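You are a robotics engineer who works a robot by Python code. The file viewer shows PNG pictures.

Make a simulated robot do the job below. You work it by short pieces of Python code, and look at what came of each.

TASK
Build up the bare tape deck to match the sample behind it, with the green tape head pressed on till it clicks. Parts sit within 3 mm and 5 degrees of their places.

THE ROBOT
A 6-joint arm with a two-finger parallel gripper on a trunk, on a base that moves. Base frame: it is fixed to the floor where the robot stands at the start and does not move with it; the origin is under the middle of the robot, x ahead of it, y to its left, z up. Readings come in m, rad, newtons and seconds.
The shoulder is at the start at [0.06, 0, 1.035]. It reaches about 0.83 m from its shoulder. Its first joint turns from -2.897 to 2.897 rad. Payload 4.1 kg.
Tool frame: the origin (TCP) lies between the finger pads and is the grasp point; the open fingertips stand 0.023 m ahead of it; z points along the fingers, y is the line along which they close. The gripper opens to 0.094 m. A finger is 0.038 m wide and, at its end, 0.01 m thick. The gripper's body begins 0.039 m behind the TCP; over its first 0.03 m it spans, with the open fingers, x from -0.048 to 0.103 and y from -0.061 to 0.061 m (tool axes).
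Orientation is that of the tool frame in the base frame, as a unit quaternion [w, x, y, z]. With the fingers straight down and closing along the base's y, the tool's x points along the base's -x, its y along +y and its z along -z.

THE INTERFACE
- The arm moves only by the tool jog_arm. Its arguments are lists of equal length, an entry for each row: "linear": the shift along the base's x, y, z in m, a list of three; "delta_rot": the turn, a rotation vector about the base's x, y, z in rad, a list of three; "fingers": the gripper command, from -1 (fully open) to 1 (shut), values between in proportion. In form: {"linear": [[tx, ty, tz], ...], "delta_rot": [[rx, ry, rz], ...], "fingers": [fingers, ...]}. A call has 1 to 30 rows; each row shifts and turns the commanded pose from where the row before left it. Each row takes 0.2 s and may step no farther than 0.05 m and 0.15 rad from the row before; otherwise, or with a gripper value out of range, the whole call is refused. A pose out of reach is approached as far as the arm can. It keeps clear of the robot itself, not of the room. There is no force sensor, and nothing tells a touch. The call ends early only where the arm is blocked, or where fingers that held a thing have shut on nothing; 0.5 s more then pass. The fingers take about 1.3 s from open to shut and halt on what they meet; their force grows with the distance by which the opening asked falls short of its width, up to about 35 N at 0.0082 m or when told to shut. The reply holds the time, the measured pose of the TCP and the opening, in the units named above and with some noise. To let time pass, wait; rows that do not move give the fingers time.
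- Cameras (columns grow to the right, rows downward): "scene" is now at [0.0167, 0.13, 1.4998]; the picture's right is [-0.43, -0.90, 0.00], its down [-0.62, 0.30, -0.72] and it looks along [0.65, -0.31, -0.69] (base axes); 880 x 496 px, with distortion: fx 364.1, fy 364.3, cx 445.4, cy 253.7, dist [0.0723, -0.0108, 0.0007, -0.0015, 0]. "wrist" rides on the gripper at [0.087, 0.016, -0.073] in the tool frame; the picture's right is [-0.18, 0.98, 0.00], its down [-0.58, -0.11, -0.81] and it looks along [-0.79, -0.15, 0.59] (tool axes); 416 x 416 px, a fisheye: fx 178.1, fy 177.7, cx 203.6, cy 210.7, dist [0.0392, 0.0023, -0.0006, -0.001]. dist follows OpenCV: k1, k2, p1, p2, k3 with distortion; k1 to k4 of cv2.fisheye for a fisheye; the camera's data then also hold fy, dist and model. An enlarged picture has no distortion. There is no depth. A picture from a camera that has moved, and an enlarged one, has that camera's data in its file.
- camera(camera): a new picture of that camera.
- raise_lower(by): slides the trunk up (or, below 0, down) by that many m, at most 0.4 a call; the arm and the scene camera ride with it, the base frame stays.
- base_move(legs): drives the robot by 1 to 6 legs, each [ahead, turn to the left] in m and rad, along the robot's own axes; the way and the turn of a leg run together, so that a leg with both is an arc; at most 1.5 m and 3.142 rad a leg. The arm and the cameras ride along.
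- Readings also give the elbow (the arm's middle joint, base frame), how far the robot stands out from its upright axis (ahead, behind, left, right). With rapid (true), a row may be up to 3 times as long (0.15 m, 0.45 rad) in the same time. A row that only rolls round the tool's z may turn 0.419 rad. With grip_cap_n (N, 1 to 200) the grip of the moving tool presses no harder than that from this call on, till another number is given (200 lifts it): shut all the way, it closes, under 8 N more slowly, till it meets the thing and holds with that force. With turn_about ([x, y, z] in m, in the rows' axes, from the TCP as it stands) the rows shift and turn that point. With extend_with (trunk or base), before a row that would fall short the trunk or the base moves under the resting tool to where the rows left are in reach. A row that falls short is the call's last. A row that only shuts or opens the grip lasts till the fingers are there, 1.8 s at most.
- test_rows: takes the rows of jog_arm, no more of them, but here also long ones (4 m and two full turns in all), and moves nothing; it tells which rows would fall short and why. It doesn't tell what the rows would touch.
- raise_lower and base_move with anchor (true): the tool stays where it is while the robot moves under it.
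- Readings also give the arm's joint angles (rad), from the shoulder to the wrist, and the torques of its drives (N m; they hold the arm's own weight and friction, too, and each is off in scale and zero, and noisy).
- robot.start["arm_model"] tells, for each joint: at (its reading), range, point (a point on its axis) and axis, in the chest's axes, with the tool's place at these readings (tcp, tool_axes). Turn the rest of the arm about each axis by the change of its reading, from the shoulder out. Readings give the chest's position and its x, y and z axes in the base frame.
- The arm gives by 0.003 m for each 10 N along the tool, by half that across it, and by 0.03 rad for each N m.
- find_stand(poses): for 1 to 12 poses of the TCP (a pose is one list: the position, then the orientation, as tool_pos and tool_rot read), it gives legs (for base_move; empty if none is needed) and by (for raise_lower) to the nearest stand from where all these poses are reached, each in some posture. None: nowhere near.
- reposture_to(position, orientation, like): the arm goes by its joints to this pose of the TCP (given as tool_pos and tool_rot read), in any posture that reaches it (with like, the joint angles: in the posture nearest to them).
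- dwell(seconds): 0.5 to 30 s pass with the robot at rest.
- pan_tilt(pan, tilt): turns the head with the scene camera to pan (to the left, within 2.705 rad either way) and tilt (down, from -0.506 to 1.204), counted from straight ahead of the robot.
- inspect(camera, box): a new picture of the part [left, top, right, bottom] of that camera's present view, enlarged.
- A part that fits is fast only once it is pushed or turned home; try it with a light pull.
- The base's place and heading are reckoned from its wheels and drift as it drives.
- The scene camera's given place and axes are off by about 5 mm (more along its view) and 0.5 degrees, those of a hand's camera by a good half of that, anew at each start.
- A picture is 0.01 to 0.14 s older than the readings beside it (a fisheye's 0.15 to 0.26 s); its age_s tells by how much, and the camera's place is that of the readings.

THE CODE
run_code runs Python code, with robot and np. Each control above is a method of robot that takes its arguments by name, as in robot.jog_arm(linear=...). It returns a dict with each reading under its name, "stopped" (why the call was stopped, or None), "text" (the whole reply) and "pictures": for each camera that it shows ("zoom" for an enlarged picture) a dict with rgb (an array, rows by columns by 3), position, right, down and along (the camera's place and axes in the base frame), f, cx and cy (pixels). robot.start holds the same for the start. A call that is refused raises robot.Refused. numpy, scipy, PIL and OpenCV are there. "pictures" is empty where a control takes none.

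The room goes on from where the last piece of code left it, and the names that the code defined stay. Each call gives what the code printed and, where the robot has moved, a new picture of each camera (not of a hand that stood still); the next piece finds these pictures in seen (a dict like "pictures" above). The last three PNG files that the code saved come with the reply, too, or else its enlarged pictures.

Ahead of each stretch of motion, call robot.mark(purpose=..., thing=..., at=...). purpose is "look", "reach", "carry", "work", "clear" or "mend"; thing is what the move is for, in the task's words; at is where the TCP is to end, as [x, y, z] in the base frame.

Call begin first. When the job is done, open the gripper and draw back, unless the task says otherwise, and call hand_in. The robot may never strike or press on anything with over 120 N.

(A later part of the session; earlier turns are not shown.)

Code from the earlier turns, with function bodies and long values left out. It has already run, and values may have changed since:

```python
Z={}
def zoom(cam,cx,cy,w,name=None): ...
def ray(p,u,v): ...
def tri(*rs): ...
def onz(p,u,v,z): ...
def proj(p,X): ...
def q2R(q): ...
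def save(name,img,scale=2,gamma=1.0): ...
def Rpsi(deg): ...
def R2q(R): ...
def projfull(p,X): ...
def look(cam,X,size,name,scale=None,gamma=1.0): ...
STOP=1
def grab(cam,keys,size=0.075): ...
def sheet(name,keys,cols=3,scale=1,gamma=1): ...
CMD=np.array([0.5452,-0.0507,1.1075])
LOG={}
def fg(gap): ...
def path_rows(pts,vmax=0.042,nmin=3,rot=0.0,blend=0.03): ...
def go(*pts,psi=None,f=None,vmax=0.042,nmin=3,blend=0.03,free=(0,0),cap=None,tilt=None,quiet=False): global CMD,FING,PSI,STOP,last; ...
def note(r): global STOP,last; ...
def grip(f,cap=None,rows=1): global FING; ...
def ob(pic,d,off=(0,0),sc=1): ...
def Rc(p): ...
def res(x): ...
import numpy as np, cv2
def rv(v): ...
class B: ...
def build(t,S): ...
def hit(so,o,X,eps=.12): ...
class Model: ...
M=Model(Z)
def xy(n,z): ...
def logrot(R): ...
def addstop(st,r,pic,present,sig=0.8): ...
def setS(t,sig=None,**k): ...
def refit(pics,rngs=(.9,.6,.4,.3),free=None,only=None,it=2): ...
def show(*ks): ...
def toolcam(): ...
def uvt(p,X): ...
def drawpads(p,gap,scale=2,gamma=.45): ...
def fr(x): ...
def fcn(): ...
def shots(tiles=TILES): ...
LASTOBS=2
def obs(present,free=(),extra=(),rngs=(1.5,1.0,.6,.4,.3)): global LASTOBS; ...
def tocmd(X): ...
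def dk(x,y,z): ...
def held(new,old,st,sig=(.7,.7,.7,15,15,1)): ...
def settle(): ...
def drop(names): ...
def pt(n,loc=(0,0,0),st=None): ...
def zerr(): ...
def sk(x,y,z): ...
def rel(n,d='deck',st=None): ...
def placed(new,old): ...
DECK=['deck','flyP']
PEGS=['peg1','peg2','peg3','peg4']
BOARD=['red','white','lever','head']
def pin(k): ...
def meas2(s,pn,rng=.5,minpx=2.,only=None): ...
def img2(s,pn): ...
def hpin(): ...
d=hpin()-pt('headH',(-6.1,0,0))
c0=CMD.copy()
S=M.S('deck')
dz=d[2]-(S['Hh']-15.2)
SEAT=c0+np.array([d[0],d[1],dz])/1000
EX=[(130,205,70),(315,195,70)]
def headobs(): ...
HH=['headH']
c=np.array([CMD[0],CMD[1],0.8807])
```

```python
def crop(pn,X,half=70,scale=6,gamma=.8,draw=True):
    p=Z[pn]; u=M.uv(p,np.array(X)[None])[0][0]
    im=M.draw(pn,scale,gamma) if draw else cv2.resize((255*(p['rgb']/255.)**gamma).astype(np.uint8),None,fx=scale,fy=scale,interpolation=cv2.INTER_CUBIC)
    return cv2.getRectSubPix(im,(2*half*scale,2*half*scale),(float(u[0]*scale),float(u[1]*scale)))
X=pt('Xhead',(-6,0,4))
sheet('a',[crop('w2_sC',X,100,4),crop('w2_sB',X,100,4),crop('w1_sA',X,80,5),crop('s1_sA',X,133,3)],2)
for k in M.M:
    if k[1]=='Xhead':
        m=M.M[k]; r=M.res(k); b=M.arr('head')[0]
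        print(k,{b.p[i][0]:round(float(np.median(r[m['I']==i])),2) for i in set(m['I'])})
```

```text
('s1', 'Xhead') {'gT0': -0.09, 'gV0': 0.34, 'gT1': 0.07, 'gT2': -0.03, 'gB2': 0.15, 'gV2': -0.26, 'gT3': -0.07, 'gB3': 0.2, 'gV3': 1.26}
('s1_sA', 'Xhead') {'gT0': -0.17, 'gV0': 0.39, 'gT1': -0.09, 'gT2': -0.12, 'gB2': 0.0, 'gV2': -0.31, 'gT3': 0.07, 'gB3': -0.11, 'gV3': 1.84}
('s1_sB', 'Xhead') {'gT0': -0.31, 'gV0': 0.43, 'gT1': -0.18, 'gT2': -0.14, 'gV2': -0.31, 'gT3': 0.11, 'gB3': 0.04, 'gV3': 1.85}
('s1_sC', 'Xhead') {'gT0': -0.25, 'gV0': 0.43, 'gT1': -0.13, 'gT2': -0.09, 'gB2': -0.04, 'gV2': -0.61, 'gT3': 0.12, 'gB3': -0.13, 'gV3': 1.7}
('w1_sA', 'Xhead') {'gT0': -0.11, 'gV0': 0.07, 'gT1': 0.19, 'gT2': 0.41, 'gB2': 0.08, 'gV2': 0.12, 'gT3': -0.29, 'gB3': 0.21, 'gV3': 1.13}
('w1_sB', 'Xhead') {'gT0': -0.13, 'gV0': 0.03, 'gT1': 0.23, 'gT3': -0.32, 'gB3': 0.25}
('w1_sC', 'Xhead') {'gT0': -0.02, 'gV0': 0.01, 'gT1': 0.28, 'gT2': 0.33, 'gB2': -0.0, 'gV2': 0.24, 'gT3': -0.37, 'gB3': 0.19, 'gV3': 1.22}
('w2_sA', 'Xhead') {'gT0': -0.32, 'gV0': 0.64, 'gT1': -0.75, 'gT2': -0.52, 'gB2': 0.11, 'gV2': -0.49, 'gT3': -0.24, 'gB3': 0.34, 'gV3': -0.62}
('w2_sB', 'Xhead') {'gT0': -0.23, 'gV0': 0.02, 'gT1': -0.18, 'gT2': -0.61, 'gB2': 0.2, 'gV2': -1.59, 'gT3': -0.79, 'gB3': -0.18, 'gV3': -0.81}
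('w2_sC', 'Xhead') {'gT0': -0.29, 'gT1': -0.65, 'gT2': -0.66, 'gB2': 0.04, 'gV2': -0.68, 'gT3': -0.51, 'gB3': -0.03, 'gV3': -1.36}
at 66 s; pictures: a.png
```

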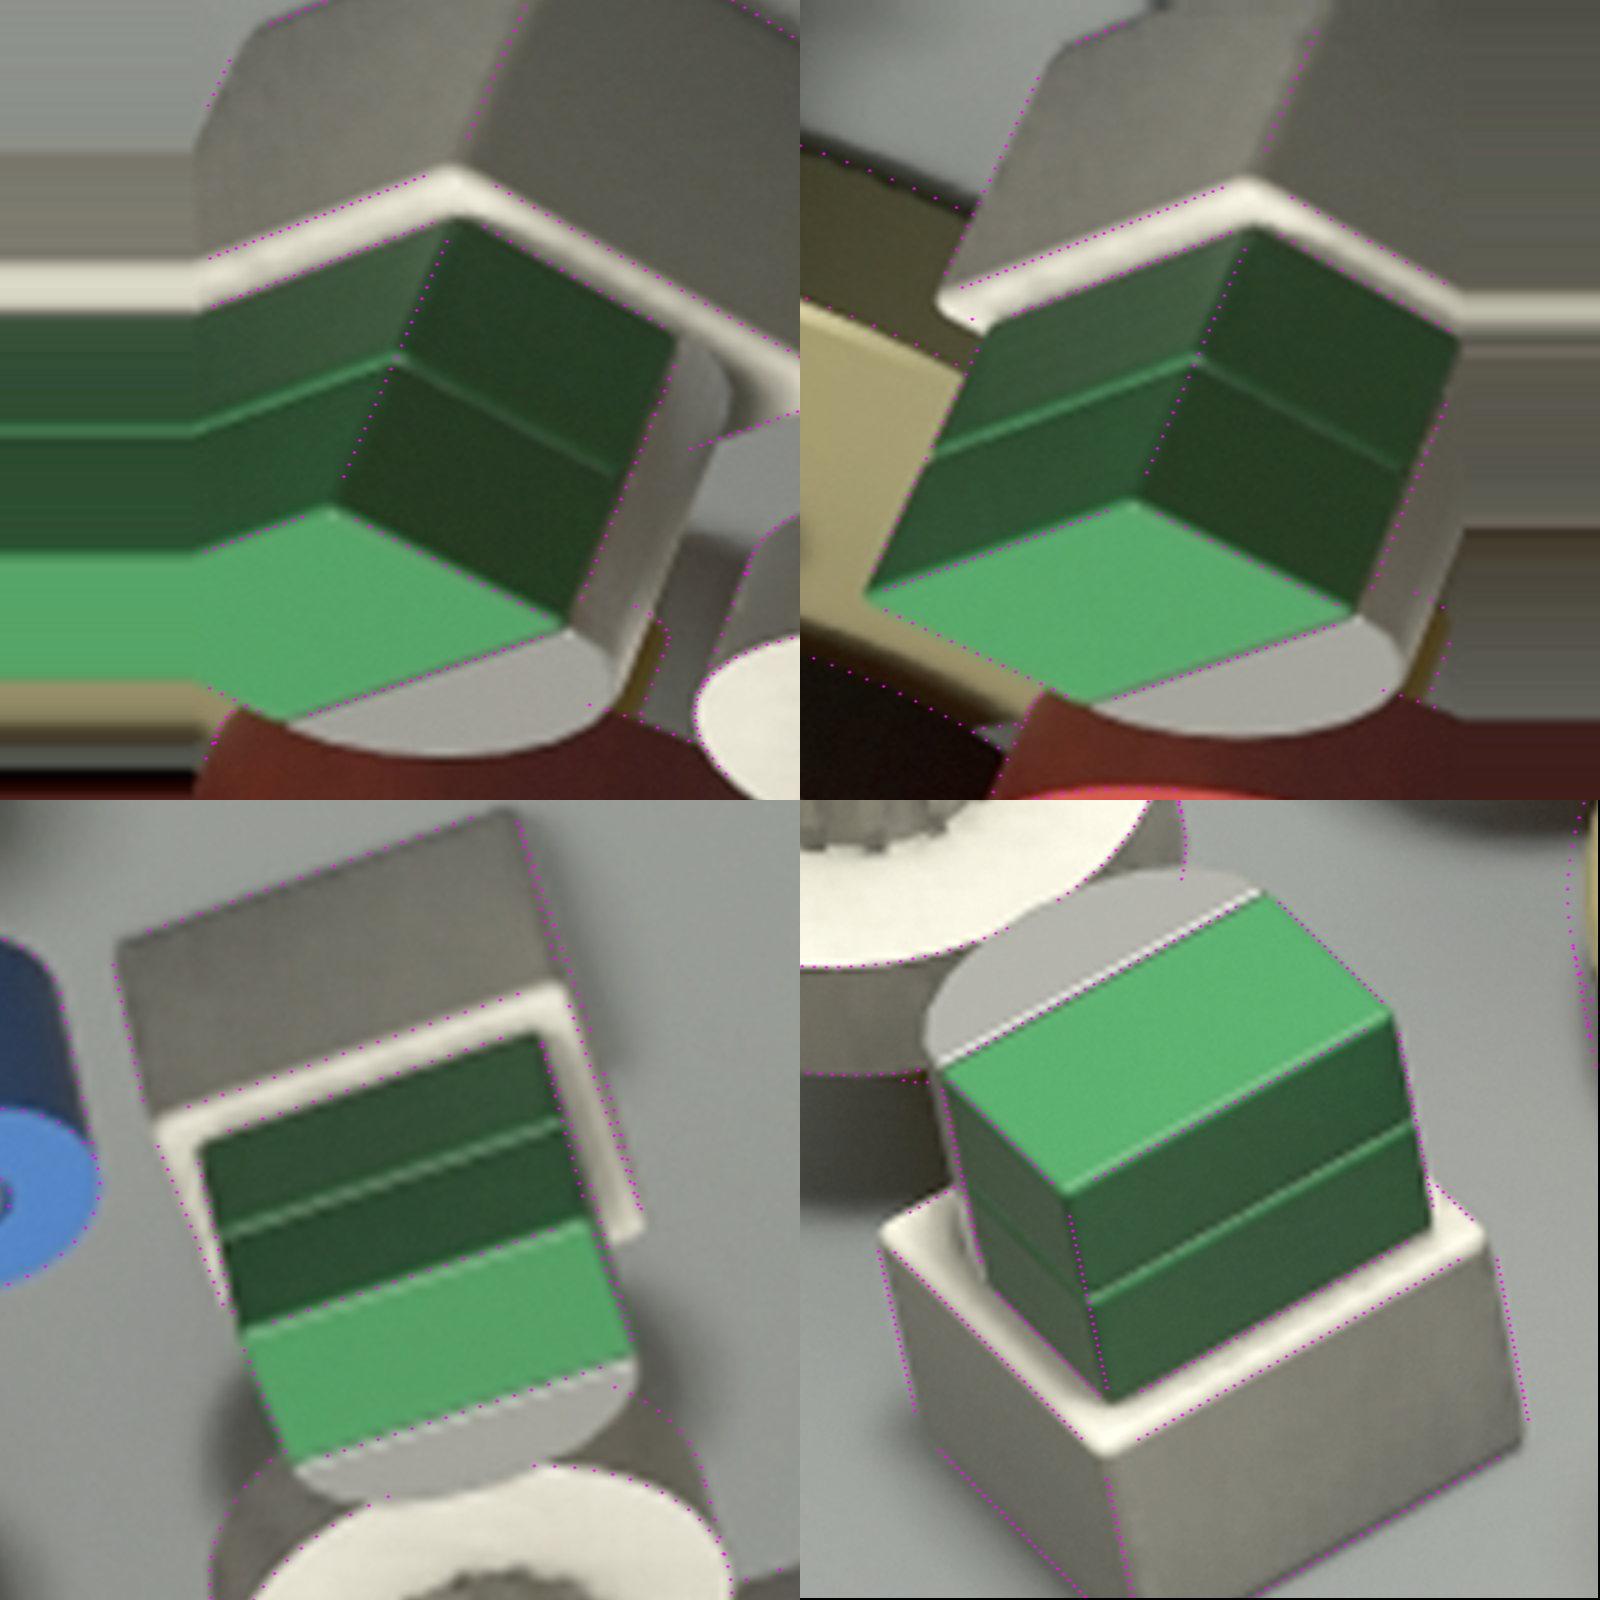

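```python
c=np.array([CMD[0],CMD[1],0.8975])
robot.mark(purpose='work',thing='green tape head',at=c.tolist())
go(c,vmax=0.007); settle()
M.P['I'+HH[-1]][:]=[3.15,0,-30.3,2,20,0]
pics=headobs()
print((M.tool(LASTOBS)[1]-M.ipose('deck')[1])@M.ipose('deck')[0],[((M.tool(s)[1]+M.tool(s)[0]@[2.7,0,28]-M.ipose('deck')[1])@M.ipose('deck')[0]).round(2) for s in (40,43,45,47,LASTOBS)])
```

```text
stop 48 t=67.3 stopped=None cmd=[ 0.5484 -0.006   0.8975] err_mm=[ 1.0731  1.0016 -1.    ] rot_err=[-0.0014 -0.0042 -0.0016] gap=0.019 chest=[0.1181, -0.0008, 1.036]
   torques [-0.51, -13.41, -0.66, -6.12, 0.07, 0.11, 0.06]
stop 49 t=67.8 stopped=None cmd=[ 0.5484 -0.006   0.8975] err_mm=[ 1.0731  0.9016 -1.2   ] rot_err=[ 0.0003 -0.002   0.0004] gap=0.019 chest=[0.1181, -0.0008, 1.036]
   torques [-0.6, -12.75, -0.89, -5.49, 0.02, 0.02, 0.09]
tool [549.21  -4.84 897.36] minus predicted [0.17 1.04 0.39] minus cmd [ 0.78  1.17 -0.14] rot [ 1.1 -3.9  0.5] sd [0.03 0.02 0.03 0.15 0.54 0.12]
{('t0', 'deck'): (43, 0.12), ('t1', 'deck'): (67, 0.16), ('t2', 'deck'): (19, 0.92), ('t2', 'peg3'): (8, 0.12), ('t3', 'deck'): (449, 0.24), ('t3', 'headH49'): (50, 0.21), ('t4', 'deck'): (257, 0.2), ('t4', 'idlerP'): (342, 0.15), ('t4', 'redP'): (41, 0.2), ('t5', 'peg4'): (20, 0.08), ('t5', 'lever'): (87, 0.32), ('t6', 'deck'): (4, 0.74), ('t6', 'whiteP'): (55, 0.17), ('t6', 'headH49'): (69, 0.16), ('t7', 'deck'): (24, 0.42), ('t7', 'idlerP'): (428, 0.17), ('t7', 'redP'): (61, 0.23), ('t8', 'peg4'): (20, 0.12), ('t8', 'lever'): (140, 0.22)}
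IheadH49 [  2.65  -0.   -29.05   1.99 -20.65  -0.08] sd [0.16 0.15 0.17 2.78 2.88 3.61]
head (array([-4.04, 43.36, 37.31]), -0.24, array([-24.7,  -1.7])) if not slipped (array([-3.18, 43.36, 34.79]), -0.26, array([ 5. , -3.7])) sample (array([-3.48, 41.82, 15.84]), -0.09, array([-2.2,  1.6]))
[-6.8086 43.3727 66.3489] [array([-9.59, 40.85, 29.9 ]), array([-9.62, 41.98, 19.57]), array([-9.41, 41.96, 18.04]), array([-9.83, 42.39, 21.15]), array([-9.4 , 43.38, 38.34])]
at 68 s; pictures: scene, wrist, b.png
```

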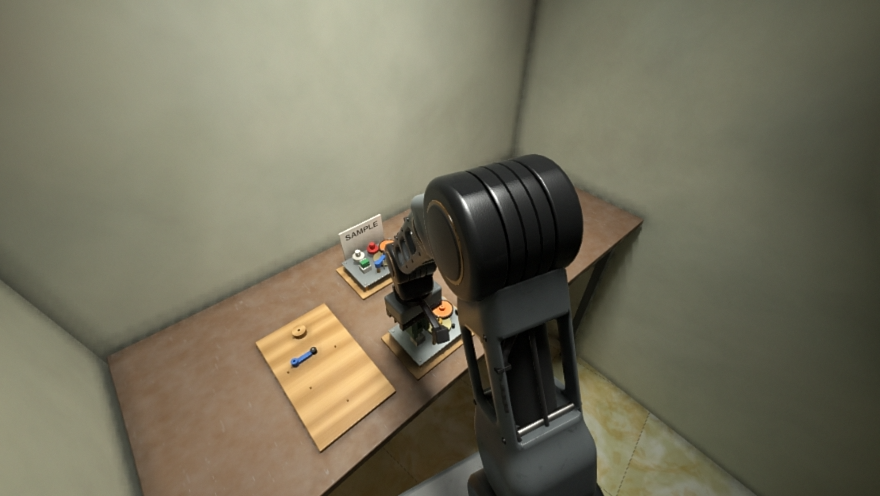

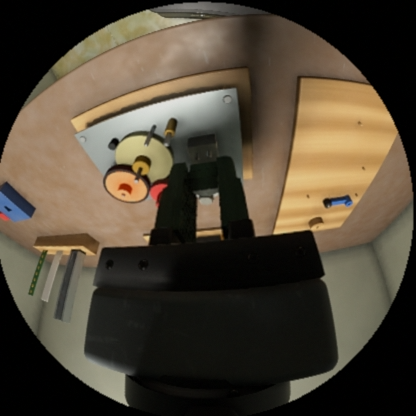

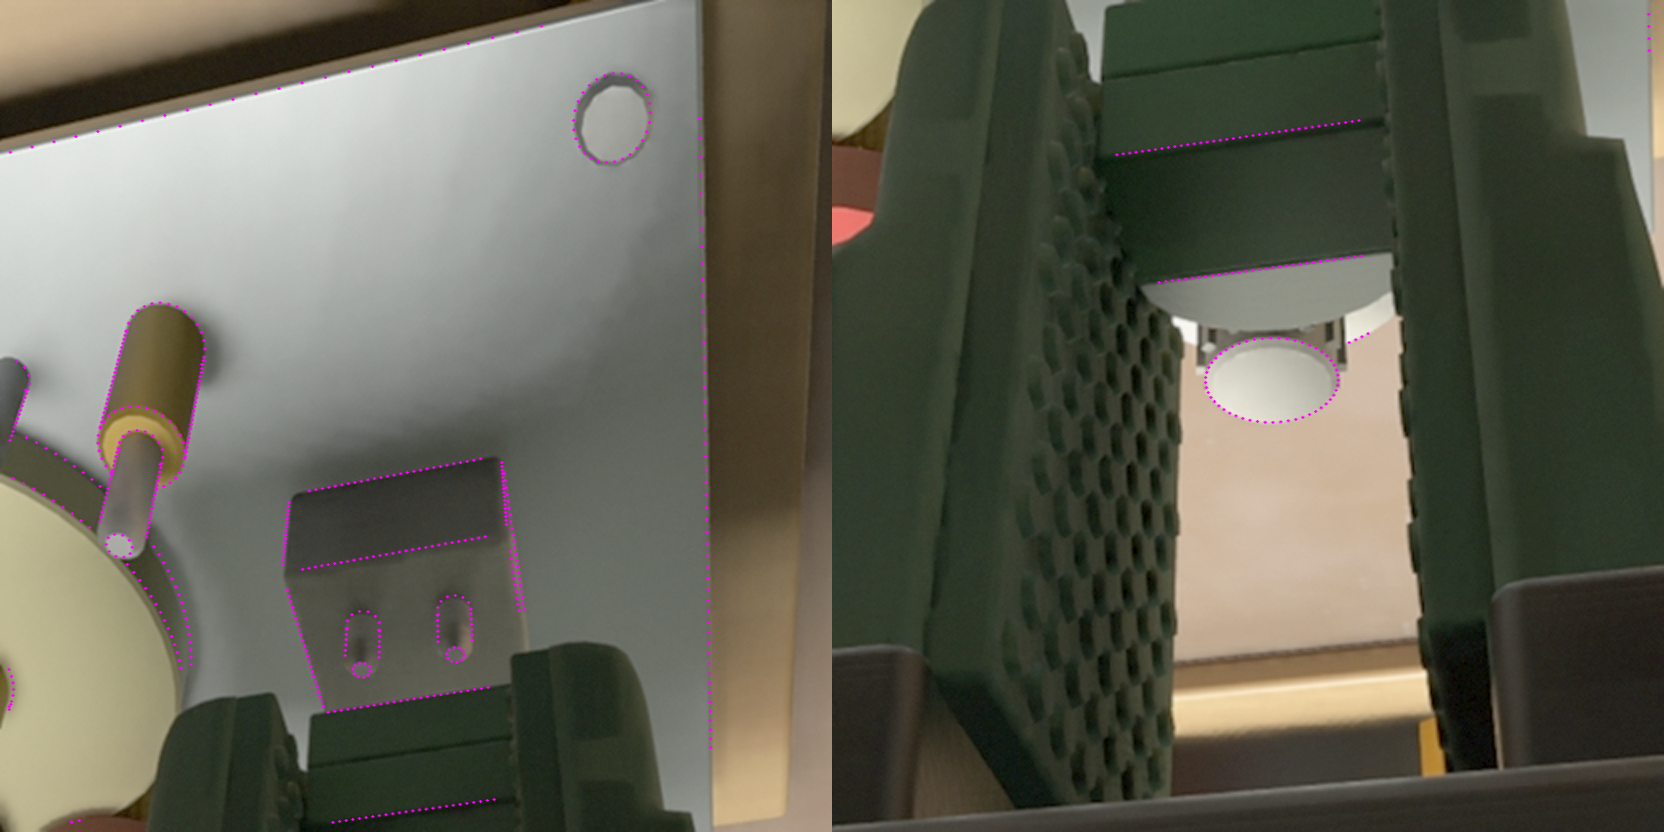

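```python
def hloc(st):
    R,t=M.tool(st); Rd,td=M.ipose('deck'); return (t+R@[2.7,0,30.25]-td)@Rd
Rd,td=M.ipose('deck')
d=np.array([-9.55,42.1,25.6])-hloc(LASTOBS); c=CMD+Rd@d/1000
robot.mark(purpose='work',thing='green tape head',at=c.tolist())
go(c,vmax=0.006); settle()
pics=obs(DECK+PEGS+BOARD+['headH45'],[],extra=EX)
print(hloc(LASTOBS)); save('a',M.draw(pics[3],2,.6),1)
```

```text
stop 50 t=68.7 stopped=None cmd=[ 0.5486 -0.0073  0.887 ] err_mm=[ 1.1698  0.4709 -0.7114] rot_err=[ 0.0003 -0.002   0.0004] gap=0.019 chest=[0.1182, -0.0008, 1.036]
   torques [-0.54, -13.76, -0.7, -5.27, 0.05, -0.04, 0.04]
stop 51 t=69.2 stopped=None cmd=[ 0.5486 -0.0073  0.887 ] err_mm=[ 0.9698  0.5709 -0.5114] rot_err=[ 0.0003 -0.002   0.0004] gap=0.019 chest=[0.1181, -0.0008, 1.036]
   torques [-0.38, -13.57, -0.69, -5.58, 0.03, 0.07, 0.07]
tool [549.16  -6.23 886.9 ] minus predicted [-0.25 -0.12  0.03] minus cmd [ 0.53  1.04 -0.11] rot [ 1.1 -3.8  0.2] sd [0.03 0.02 0.03 0.16 0.57 0.13]
{('t0', 'deck'): (25, 0.09), ('t1', 'deck'): (50, 0.23), ('t2', 'deck'): (20, 1.14), ('t3', 'deck'): (389, 0.22), ('t3', 'headH45'): (43, 0.27), ('t4', 'deck'): (260, 0.21), ('t4', 'idlerP'): (314, 0.15), ('t4', 'redP'): (39, 0.24), ('t5', 'peg4'): (20, 0.14), ('t5', 'lever'): (32, 0.31), ('t6', 'whiteP'): (56, 0.26), ('t6', 'headH45'): (61, 0.11), ('t7', 'deck'): (22, 0.44), ('t7', 'idlerP'): (453, 0.19), ('t7', 'redP'): (57, 0.26), ('t8', 'peg4'): (18, 0.23), ('t8', 'lever'): (104, 0.21)}
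[-9.8251 42.0526 25.6327]
at 69 s; pictures: scene, wrist, a.png
```

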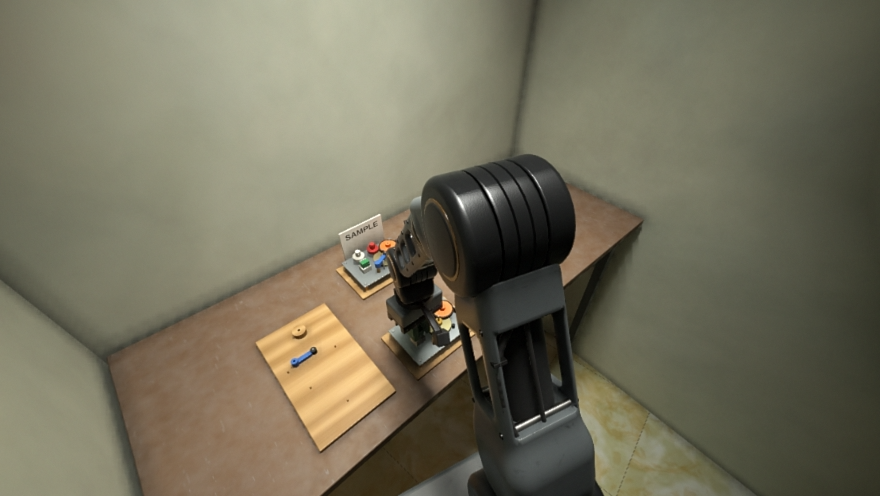

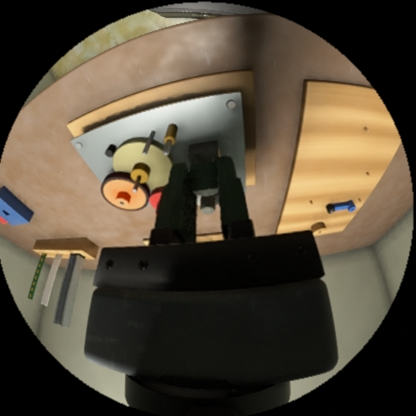

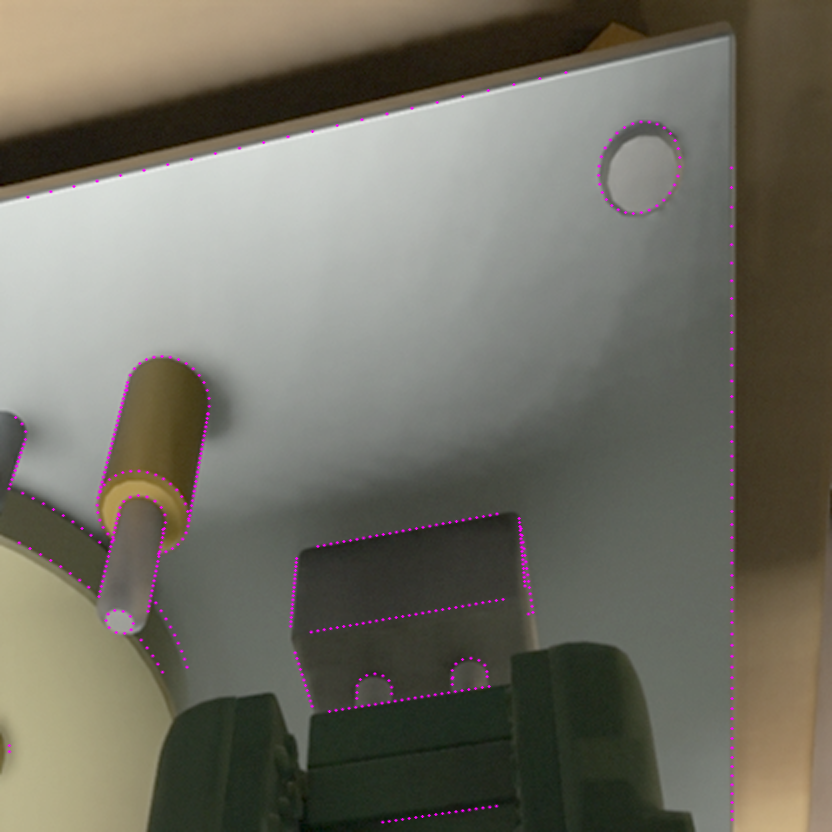

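```python
c0=CMD.copy(); dd=Rd@np.array([.2,0,0])/1000
c=np.array([c0[0]+dd[0],c0[1]+dd[1],0.8652])
robot.mark(purpose='work',thing='green tape head',at=[c[0],c[1],0.877])
go(c0+dd-[0,0,.001],c,vmax=0.004,blend=0.0005); settle()
pics=headobs(); print(hloc(LASTOBS))
```

```text
stop 52 t=71.2 stopped=None cmd=[ 0.5488 -0.0072  0.8652] err_mm=[ 0.6779  0.9146 11.    ] rot_err=[ 0.0025 -0.0037 -0.0016] gap=0.019 chest=[0.1178, -0.0003, 1.036]
   torques [-0.12, -2.51, -0.79, -1.65, -0.23, -1.18, 0.12]
stop 53 t=71.7 stopped=None cmd=[ 0.5488 -0.0072  0.8652] err_mm=[ 0.7779  0.9146 11.    ] rot_err=[ 0.0023 -0.0017 -0.0016] gap=0.019 chest=[0.118, -0.0003, 1.0357]
   torques [-0.21, -3.07, -0.74, -1.18, -0.09, -1.25, 0.1]
tool [549.56  -6.22 876.96] minus predicted [ 0.21 -0.05 11.87] minus cmd [ 0.74  0.99 11.76] rot [ 1.9 -5.4  0.6] sd [0.03 0.02 0.03 0.2  0.53 0.14]
{('t0', 'deck'): (8, 0.02), ('t1', 'deck'): (36, 0.2), ('t2', 'deck'): (21, 0.65), ('t3', 'deck'): (326, 0.17), ('t3', 'headH53'): (41, 0.22), ('t4', 'deck'): (293, 0.21), ('t4', 'idlerP'): (242, 0.16), ('t4', 'redP'): (31, 0.37), ('t5', 'deck'): (7, 1.84), ('t5', 'peg4'): (16, 0.13), ('t5', 'lever'): (8, 0.1), ('t6', 'whiteP'): (64, 0.29), ('t6', 'headH53'): (65, 0.09), ('t7', 'deck'): (19, 0.26), ('t7', 'idlerP'): (436, 0.18), ('t7', 'redP'): (48, 0.27), ('t8', 'peg4'): (18, 0.18), ('t8', 'lever'): (35, 0.24)}
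IheadH53 [  2.6   -0.   -29.72   2.2   36.9   -0.79] sd [0.23 0.15 0.21 2.79 3.79 4.06]
head (array([-4.09, 41.93, 16.25]), -0.27, array([31.2, -2.5])) if not slipped (array([-3.18, 41.94, 14.39]), -0.25, array([ 3.3, -4.1])) sample (array([-3.48, 41.82, 15.84]), -0.09, array([-2.2,  1.6]))
[-9.3895 41.9526 15.6875]
at 72 s; pictures: scene, wrist, b.png
```

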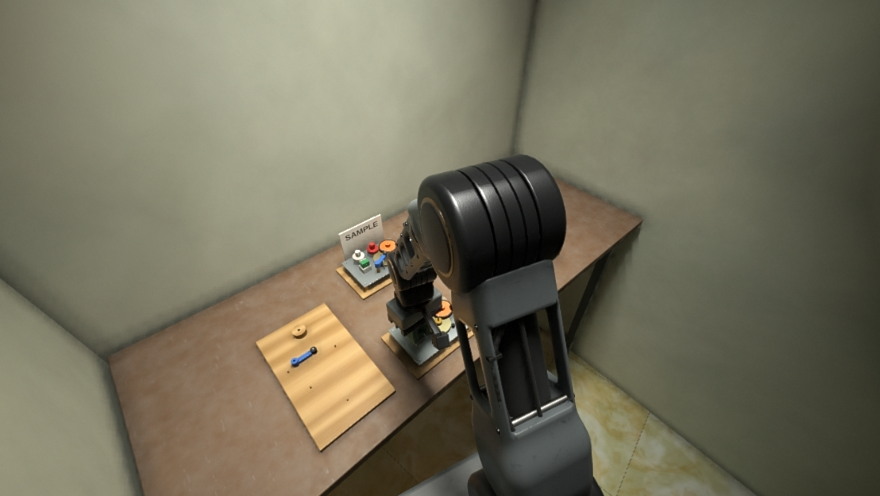

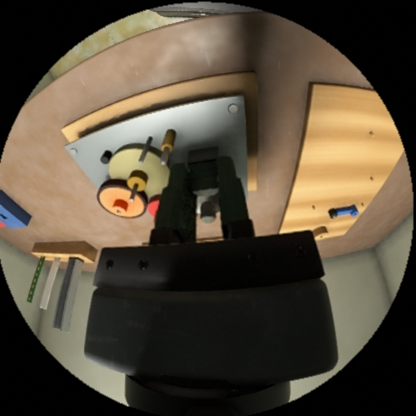

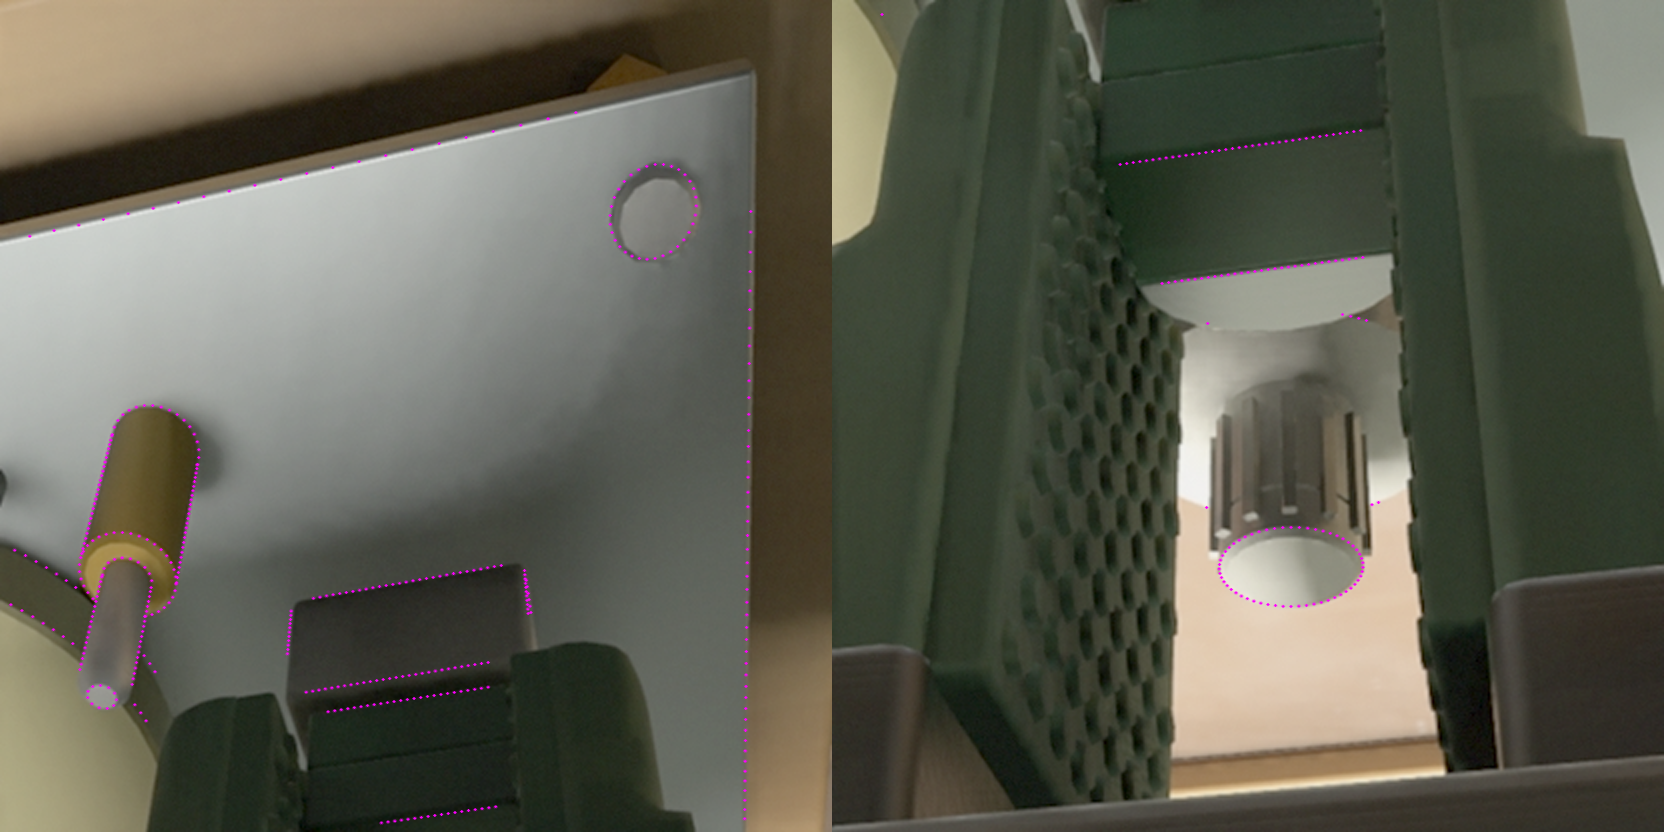

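```python
c=np.array([CMD[0],CMD[1],0.8787])
robot.mark(purpose='work',thing='green tape head',at=c.tolist())
go(c,vmax=0.003); settle()
pics=obs(DECK+PEGS+BOARD+['headH53'],[],extra=EX)
print(hloc(LASTOBS)); sheet('b',[M.draw(k,2,.6) for k in (pics[3],pics[6])],2)
```

```text
stop 54 t=73.2 stopped=None cmd=[ 0.5488 -0.0072  0.8787] err_mm=[ 0.7779  0.9146 -2.5   ] rot_err=[ 0.0003 -0.002  -0.0016] gap=0.019 chest=[0.1185, 0.0002, 1.0341]
   torques [1.63, -15.48, -0.8, -7.12, -0.35, 0.07, 0.04]
stop 55 t=73.7 stopped=None cmd=[ 0.5488 -0.0072  0.8787] err_mm=[ 0.7779  0.9146 -2.5   ] rot_err=[ 0.0003 -0.002  -0.0016] gap=0.019 chest=[0.1184, 0.0002, 1.0343]
   torques [1.06, -14.84, -0.65, -6.79, -0.48, 0.12, 0.12]
tool [549.61  -6.25 876.97] minus predicted [  0.04  -0.02 -13.5 ] minus cmd [ 0.78  0.97 -1.73] rot [ 2.6 -3.   0.5] sd [0.03 0.02 0.03 0.21 0.53 0.14]
{('t0', 'deck'): (8, 0.03), ('t1', 'deck'): (36, 0.22), ('t2', 'deck'): (21, 0.45), ('t3', 'deck'): (324, 0.19), ('t3', 'headH53'): (41, 0.21), ('t4', 'deck'): (294, 0.22), ('t4', 'idlerP'): (244, 0.16), ('t4', 'redP'): (30, 0.33), ('t5', 'deck'): (4, 1.85), ('t5', 'peg4'): (15, 0.11), ('t5', 'lever'): (8, 0.18), ('t6', 'whiteP'): (63, 0.3), ('t6', 'headH53'): (63, 0.08), ('t7', 'deck'): (19, 0.22), ('t7', 'idlerP'): (435, 0.18), ('t7', 'redP'): (48, 0.25), ('t8', 'peg4'): (18, 0.23), ('t8', 'lever'): (34, 0.2)}
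[-9.416  41.9586 15.6953]
at 74 s; pictures: scene, wrist, b.png
```

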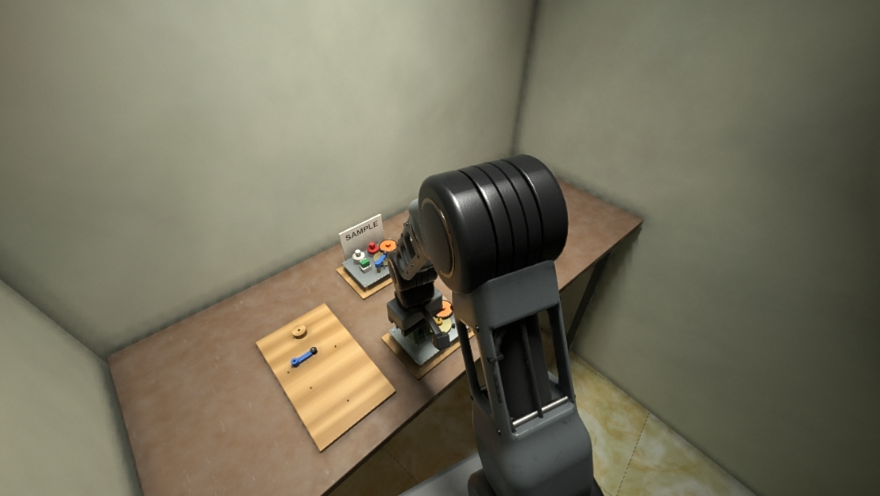

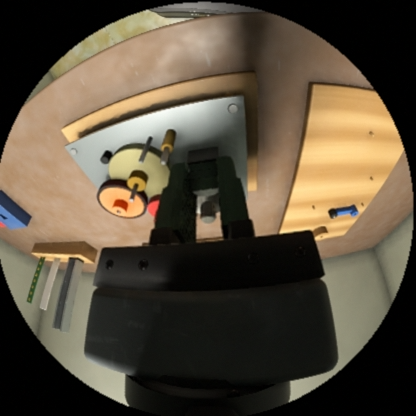

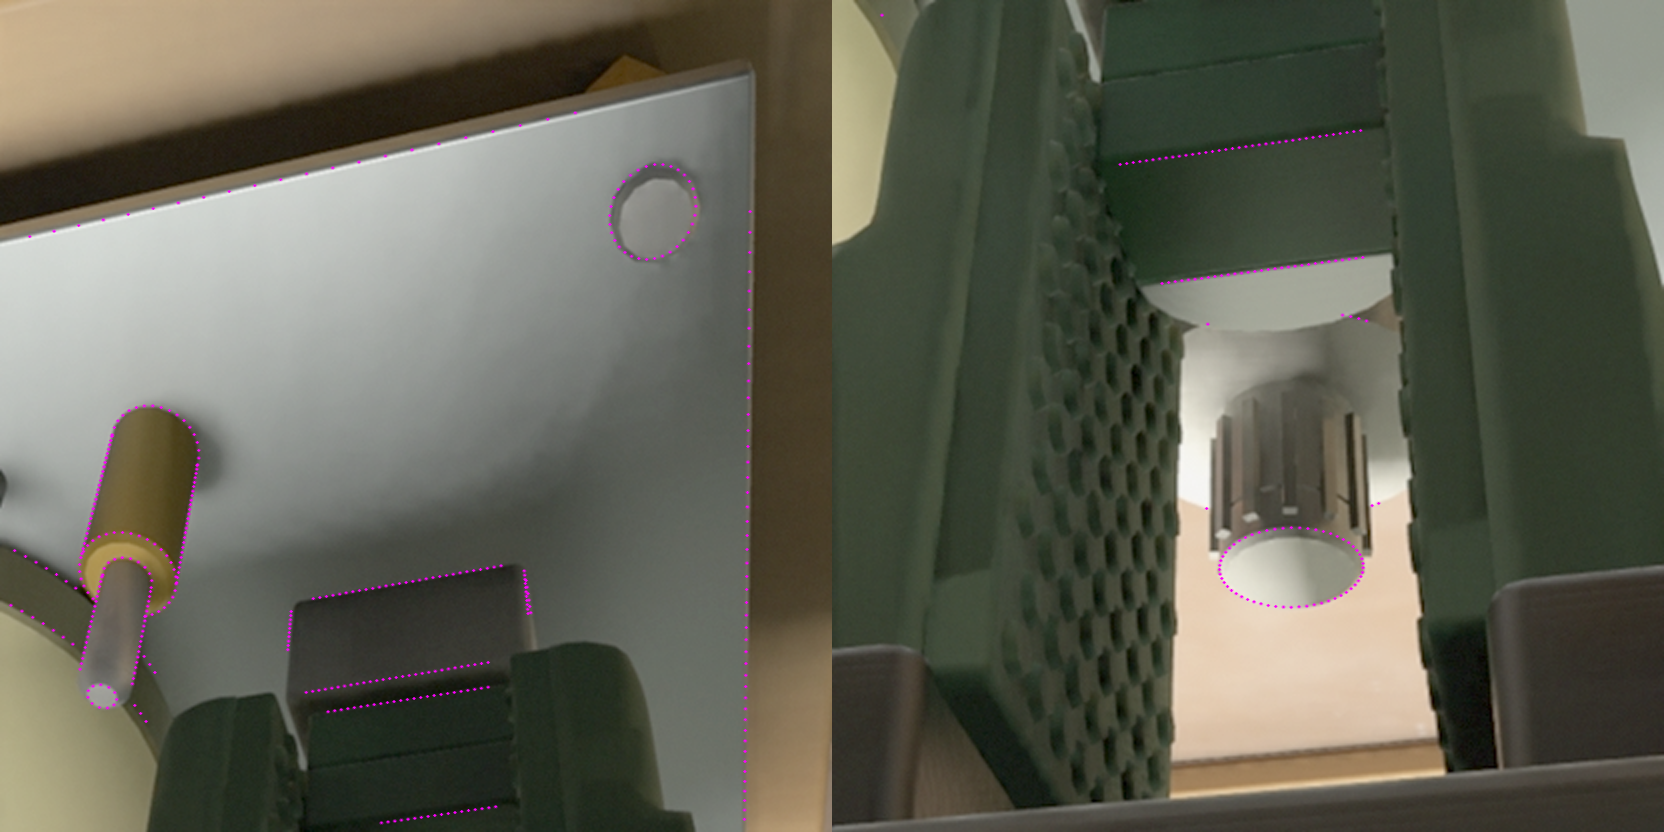

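```python
c=np.array([CMD[0],CMD[1]+0.0005,0.8805])
robot.mark(purpose='work',thing='green tape head',at=c.tolist())
go(c,vmax=0.003); settle()
pics=obs(DECK+PEGS+BOARD+['headH53'],[],extra=EX)
print(hloc(LASTOBS)); sheet('b',[M.draw(k,2,.6) for k in (pics[3],pics[6])],2)
```

```text
stop 56 t=74.7 stopped=None cmd=[ 0.5488 -0.0067  0.8805] err_mm=[1.4779 0.2146 0.9   ] rot_err=[ 0.0006 -0.004  -0.0016] gap=0.019 chest=[0.1181, -0.0001, 1.0344]
   torques [-0.51, -13.66, -0.75, -5.32, 0.09, -0.01, 0.06]
stop 57 t=75.2 stopped=None cmd=[ 0.5488 -0.0067  0.8805] err_mm=[1.5779 0.3146 0.7   ] rot_err=[ 0.0003 -0.002  -0.0016] gap=0.019 chest=[0.1182, -0.0001, 1.0343]
   torques [-0.51, -13.34, -0.58, -5.63, 0.03, 0.07, 0.05]
tool [549.46  -6.31 881.15] minus predicted [-0.15 -0.57  2.38] minus cmd [0.63 0.4  0.65] rot [ 1.1 -3.7  0. ] sd [0.03 0.02 0.03 0.19 0.57 0.14]
{('t0', 'deck'): (17, 0.06), ('t1', 'deck'): (41, 0.22), ('t2', 'deck'): (22, 0.77), ('t3', 'deck'): (340, 0.18), ('t3', 'headH53'): (40, 0.53), ('t4', 'deck'): (271, 0.21), ('t4', 'idlerP'): (272, 0.15), ('t4', 'redP'): (33, 0.3), ('t5', 'peg4'): (20, 0.14), ('t5', 'lever'): (13, 0.24), ('t6', 'whiteP'): (57, 0.25), ('t6', 'headH53'): (62, 0.18), ('t7', 'deck'): (16, 0.33), ('t7', 'idlerP'): (442, 0.17), ('t7', 'redP'): (52, 0.25), ('t8', 'peg4'): (19, 0.2), ('t8', 'lever'): (46, 0.18)}
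[-9.5729 41.889  19.8759]
at 75 s; pictures: scene, wrist, b.png
```

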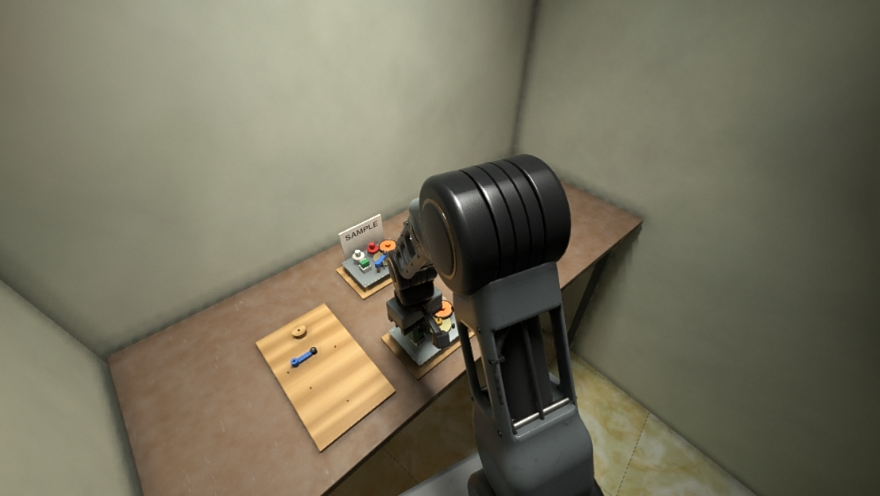

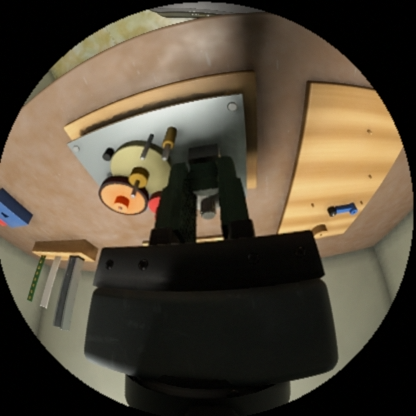

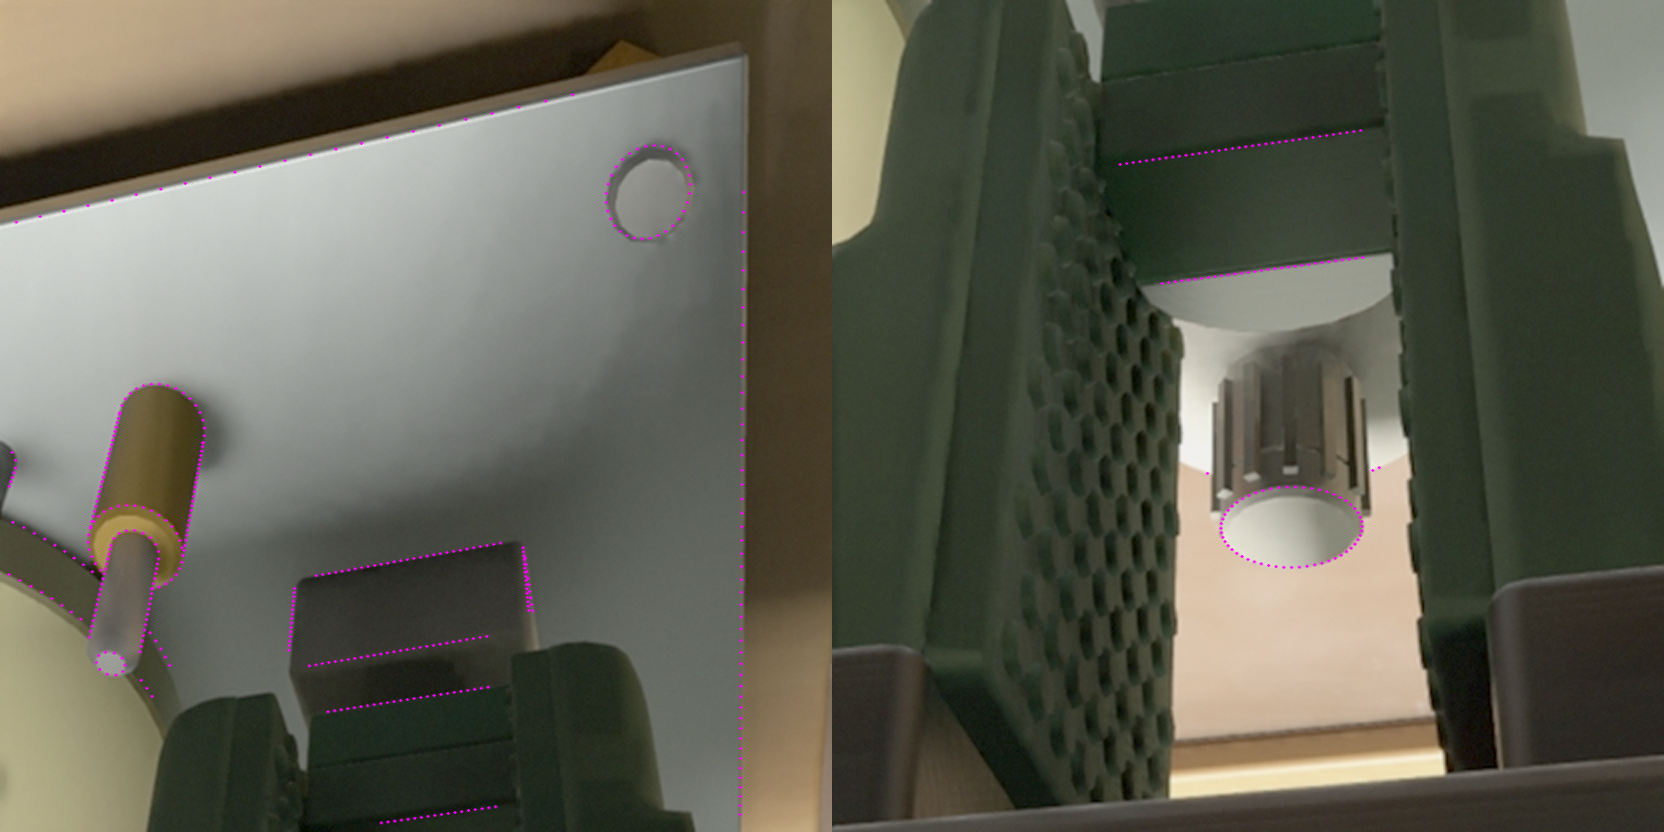

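```python
c=np.array([CMD[0],CMD[1],0.8975])
robot.mark(purpose='work',thing='green tape head',at=c.tolist())
go(c,vmax=0.007)
c=np.array([CMD[0],CMD[1],0.887])
robot.mark(purpose='work',thing='green tape head',at=c.tolist())
go(c,vmax=0.006); settle()
pics=obs(DECK+PEGS+BOARD+['headH53'],[],extra=EX)
print(hloc(LASTOBS)); save('a',M.draw(pics[3],2,.6),1)
```

```text
stop 58 t=76.2 stopped=None cmd=[ 0.5488 -0.0067  0.8975] err_mm=[2.4779 1.1146 0.1   ] rot_err=[ 0.0006 -0.004  -0.0016] gap=0.019 chest=[0.1182, -0.0001, 1.0343]
   torques [-0.49, -13.06, -0.69, -6.03, 0.02, 0.14, 0.05]
stop 59 t=77.1 stopped=None cmd=[ 0.5488 -0.0067  0.887 ] err_mm=[2.0779 0.9146 0.1   ] rot_err=[ 0.0003 -0.002  -0.0016] gap=0.019 chest=[0.1182, -0.0001, 1.0343]
   torques [-0.6, -13.1, -0.97, -5.19, 0.02, -0.02, 0.07]
stop 60 t=77.6 stopped=None cmd=[ 0.5488 -0.0067  0.887 ] err_mm=[1.9779 0.9146 0.1   ] rot_err=[ 0.0003 -0.002  -0.0016] gap=0.019 chest=[0.1182, -0.0001, 1.0343]
   torques [-0.61, -13.4, -0.8, -5.86, 0.03, 0.09, 0.12]
tool [550.18  -6.33 887.64] minus predicted [ 0.72 -0.02 -0.01] minus cmd [1.35 0.38 0.64] rot [ 1.1 -3.6  0.2] sd [0.03 0.02 0.03 0.16 0.56 0.13]
{('t0', 'deck'): (30, 0.1), ('t1', 'deck'): (54, 0.24), ('t2', 'deck'): (22, 1.12), ('t3', 'deck'): (399, 0.24), ('t3', 'headH53'): (43, 0.4), ('t4', 'deck'): (260, 0.22), ('t4', 'idlerP'): (333, 0.16), ('t4', 'redP'): (41, 0.26), ('t5', 'peg4'): (20, 0.14), ('t5', 'lever'): (45, 0.42), ('t6', 'whiteP'): (56, 0.26), ('t6', 'headH53'): (62, 0.17), ('t7', 'deck'): (21, 0.4), ('t7', 'idlerP'): (447, 0.17), ('t7', 'redP'): (60, 0.25), ('t8', 'peg4'): (18, 0.15), ('t8', 'lever'): (112, 0.24)}
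[-8.8881 41.6707 26.3675]
at 78 s; pictures: scene, wrist, a.png
```

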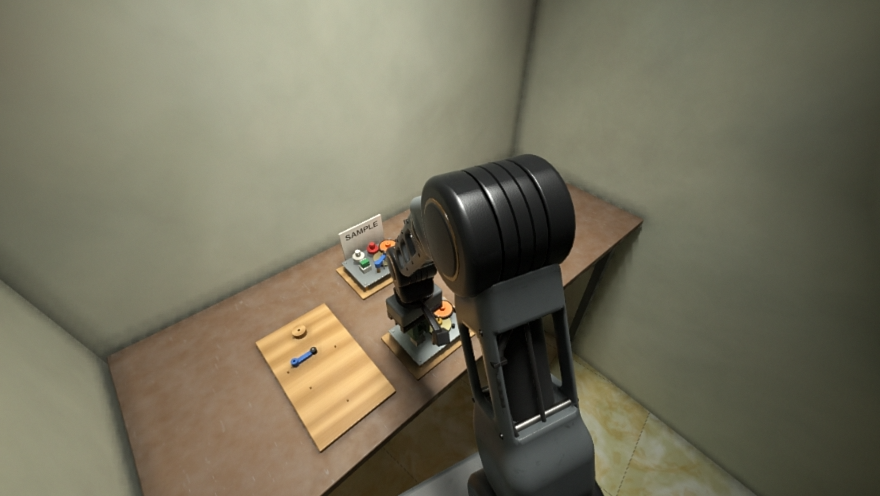

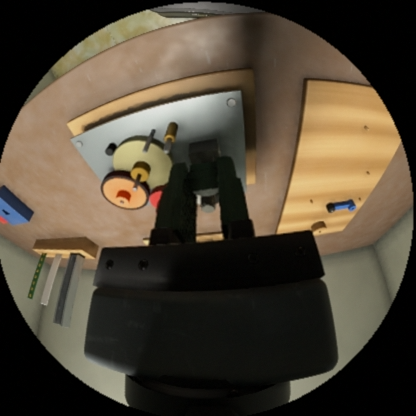

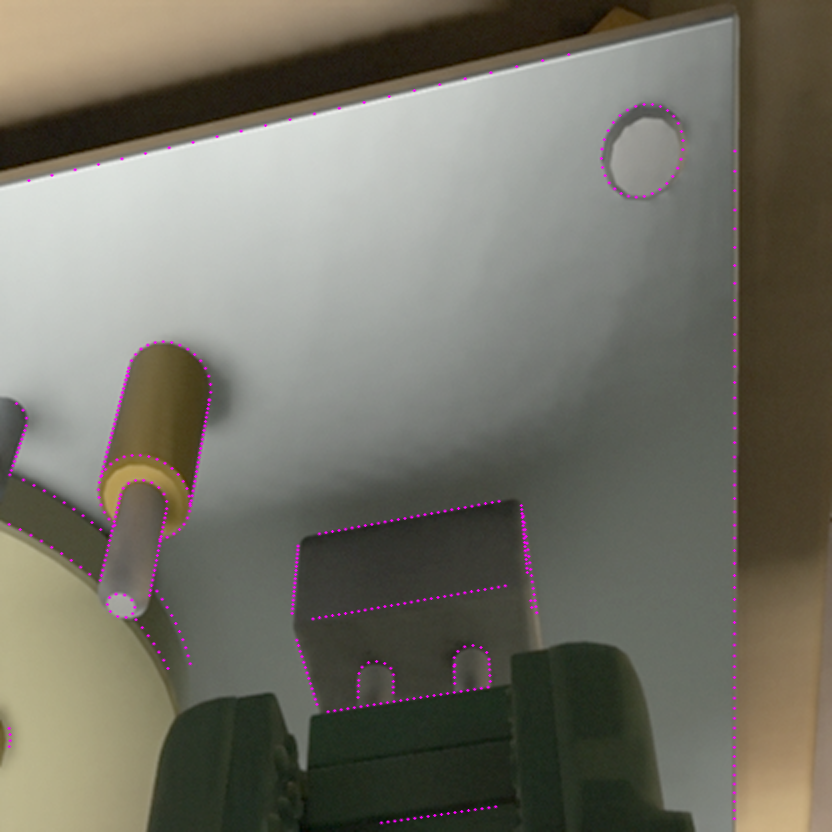

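```python
c0=CMD.copy(); dd=Rd@np.array([-.55,.25,0])/1000
c=np.array([c0[0]+dd[0],c0[1]+dd[1],0.8648])
robot.mark(purpose='work',thing='green tape head',at=[c[0],c[1],0.877])
go(c0+dd-[0,0,.001],c,vmax=0.004,blend=0.0005); settle()
pics=obs(DECK+PEGS+BOARD+['headH53'],[],extra=EX); print(hloc(LASTOBS))
if abs(hloc(LASTOBS)[2]-15.7)<0.3:
    go([c[0],c[1],0.8780],vmax=0.003); settle()
    pics=obs(DECK+PEGS+BOARD+['headH53'],[],extra=EX); print(hloc(LASTOBS))
sheet('b',[M.draw(k,2,.6) for k in (pics[3],pics[6])],2)
for g in [(39,40,41),(50,51,56,57,59,60),(42,43),(44,45),(46,47),(52,53),(54,55),(61,62),(63,64)]:
    if g[-1] in LOG: print(g,np.mean([LOG[s]['r']['joint torques'] for s in g],0).round(2))
```

```text
stop 61 t=79.4 stopped=None cmd=[ 0.5482 -0.0066  0.8648] err_mm=[ 0.476   0.6294 12.4   ] rot_err=[ 0.0008 -0.0059 -0.0016] gap=0.019 chest=[0.1171, 0.0002, 1.035]
   torques [-0.8, -1.14, -0.63, -0.44, -0.04, -0.98, 0.09]
stop 62 t=79.9 stopped=None cmd=[ 0.5482 -0.0066  0.8648] err_mm=[ 0.476   0.6294 12.4   ] rot_err=[-0.0011 -0.0062 -0.0016] gap=0.019 chest=[0.117, 0.0002, 1.0347]
   torques [-0.16, -2.32, -0.72, -0.12, -0.07, -0.87, 0.08]
tool [549.5   -6.2  876.94] minus predicted [-0.08  0.04 11.5 ] minus cmd [ 1.28  0.43 12.14] rot [ 1.3 -7.7  0.5] sd [0.03 0.02 0.03 0.2  0.53 0.14]
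{('t0', 'deck'): (8, 0.02), ('t1', 'deck'): (36, 0.22), ('t2', 'deck'): (21, 0.72), ('t3', 'deck'): (324, 0.18), ('t3', 'headH53'): (40, 0.21), ('t4', 'deck'): (296, 0.21), ('t4', 'idlerP'): (245, 0.15), ('t4', 'redP'): (31, 0.35), ('t5', 'deck'): (10, 1.79), ('t5', 'peg4'): (17, 0.13), ('t5', 'lever'): (8, 0.1), ('t6', 'whiteP'): (64, 0.31), ('t6', 'headH53'): (63, 0.13), ('t7', 'deck'): (19, 0.23), ('t7', 'idlerP'): (432, 0.19), ('t7', 'redP'): (47, 0.3), ('t8', 'peg4'): (19, 0.24), ('t8', 'lever'): (35, 0.16)}
[-9.3835 41.9536 15.6551]
stop 63 t=81.4 stopped=None cmd=[ 0.5482 -0.0066  0.878 ] err_mm=[ 0.576   0.6294 -0.8   ] rot_err=[ 0.0025 -0.0037 -0.0016] gap=0.019 chest=[0.1195, 0.0005, 1.0346]
   torques [0.24, -15.27, -0.8, -5.1, -0.31, 0.44, 0.08]
stop 64 t=81.9 stopped=None cmd=[ 0.5482 -0.0066  0.878 ] err_mm=[ 0.576   0.6294 -0.8   ] rot_err=[ 0.0025 -0.0037 -0.0036] gap=0.019 chest=[0.1195, 0.0005, 1.0349]
   torques [0.29, -13.79, -0.64, -5.47, -0.29, 0.35, 0.06]
tool [549.6   -6.22 876.96] minus predicted [  0.1   -0.02 -13.17] minus cmd [ 1.37  0.41 -1.04] rot [ 1.6 -4.2 -0.9] sd [0.03 0.02 0.03 0.21 0.53 0.14]
{('t0', 'deck'): (8, 0.03), ('t1', 'deck'): (36, 0.2), ('t2', 'deck'): (21, 0.45), ('t3', 'deck'): (326, 0.18), ('t3', 'headH53'): (40, 0.3), ('t4', 'deck'): (294, 0.23), ('t4', 'idlerP'): (239, 0.16), ('t4', 'redP'): (30, 0.36), ('t5', 'deck'): (4, 1.9), ('t5', 'peg4'): (16, 0.15), ('t5', 'lever'): (9, 0.15), ('t6', 'whiteP'): (64, 0.26), ('t6', 'headH53'): (63, 0.13), ('t7', 'deck'): (19, 0.28), ('t7', 'idlerP'): (429, 0.18), ('t7', 'redP'): (46, 0.27), ('t8', 'peg4'): (19, 0.22), ('t8', 'lever'): (33, 0.18)}
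[-9.3923 41.9522 15.6912]
(39, 40, 41) [ -0.43 -13.44  -0.71  -5.53   0.09   0.03   0.06]
(50, 51, 56, 57, 59, 60) [ -0.52 -13.47  -0.75  -5.48   0.04   0.03   0.07]
(42, 43) [-1.75 -8.5  -0.66 -3.46  0.36 -0.53  0.08]
(44, 45) [-0.66 -4.24 -0.84 -1.38  0.07 -0.62  0.04]
(46, 47) [ -0.78 -13.58  -0.64  -4.8    0.18   0.42   0.08]
(52, 53) [-0.16 -2.79 -0.76 -1.42 -0.16 -1.21  0.11]
(54, 55) [  1.34 -15.16  -0.73  -6.96  -0.42   0.1    0.08]
(61, 62) [-0.48 -1.73 -0.68 -0.28 -0.06 -0.92  0.08]
(63, 64) [  0.26 -14.53  -0.72  -5.28  -0.3    0.4    0.07]
at 82 s; pictures: scene, wrist, b.png
```

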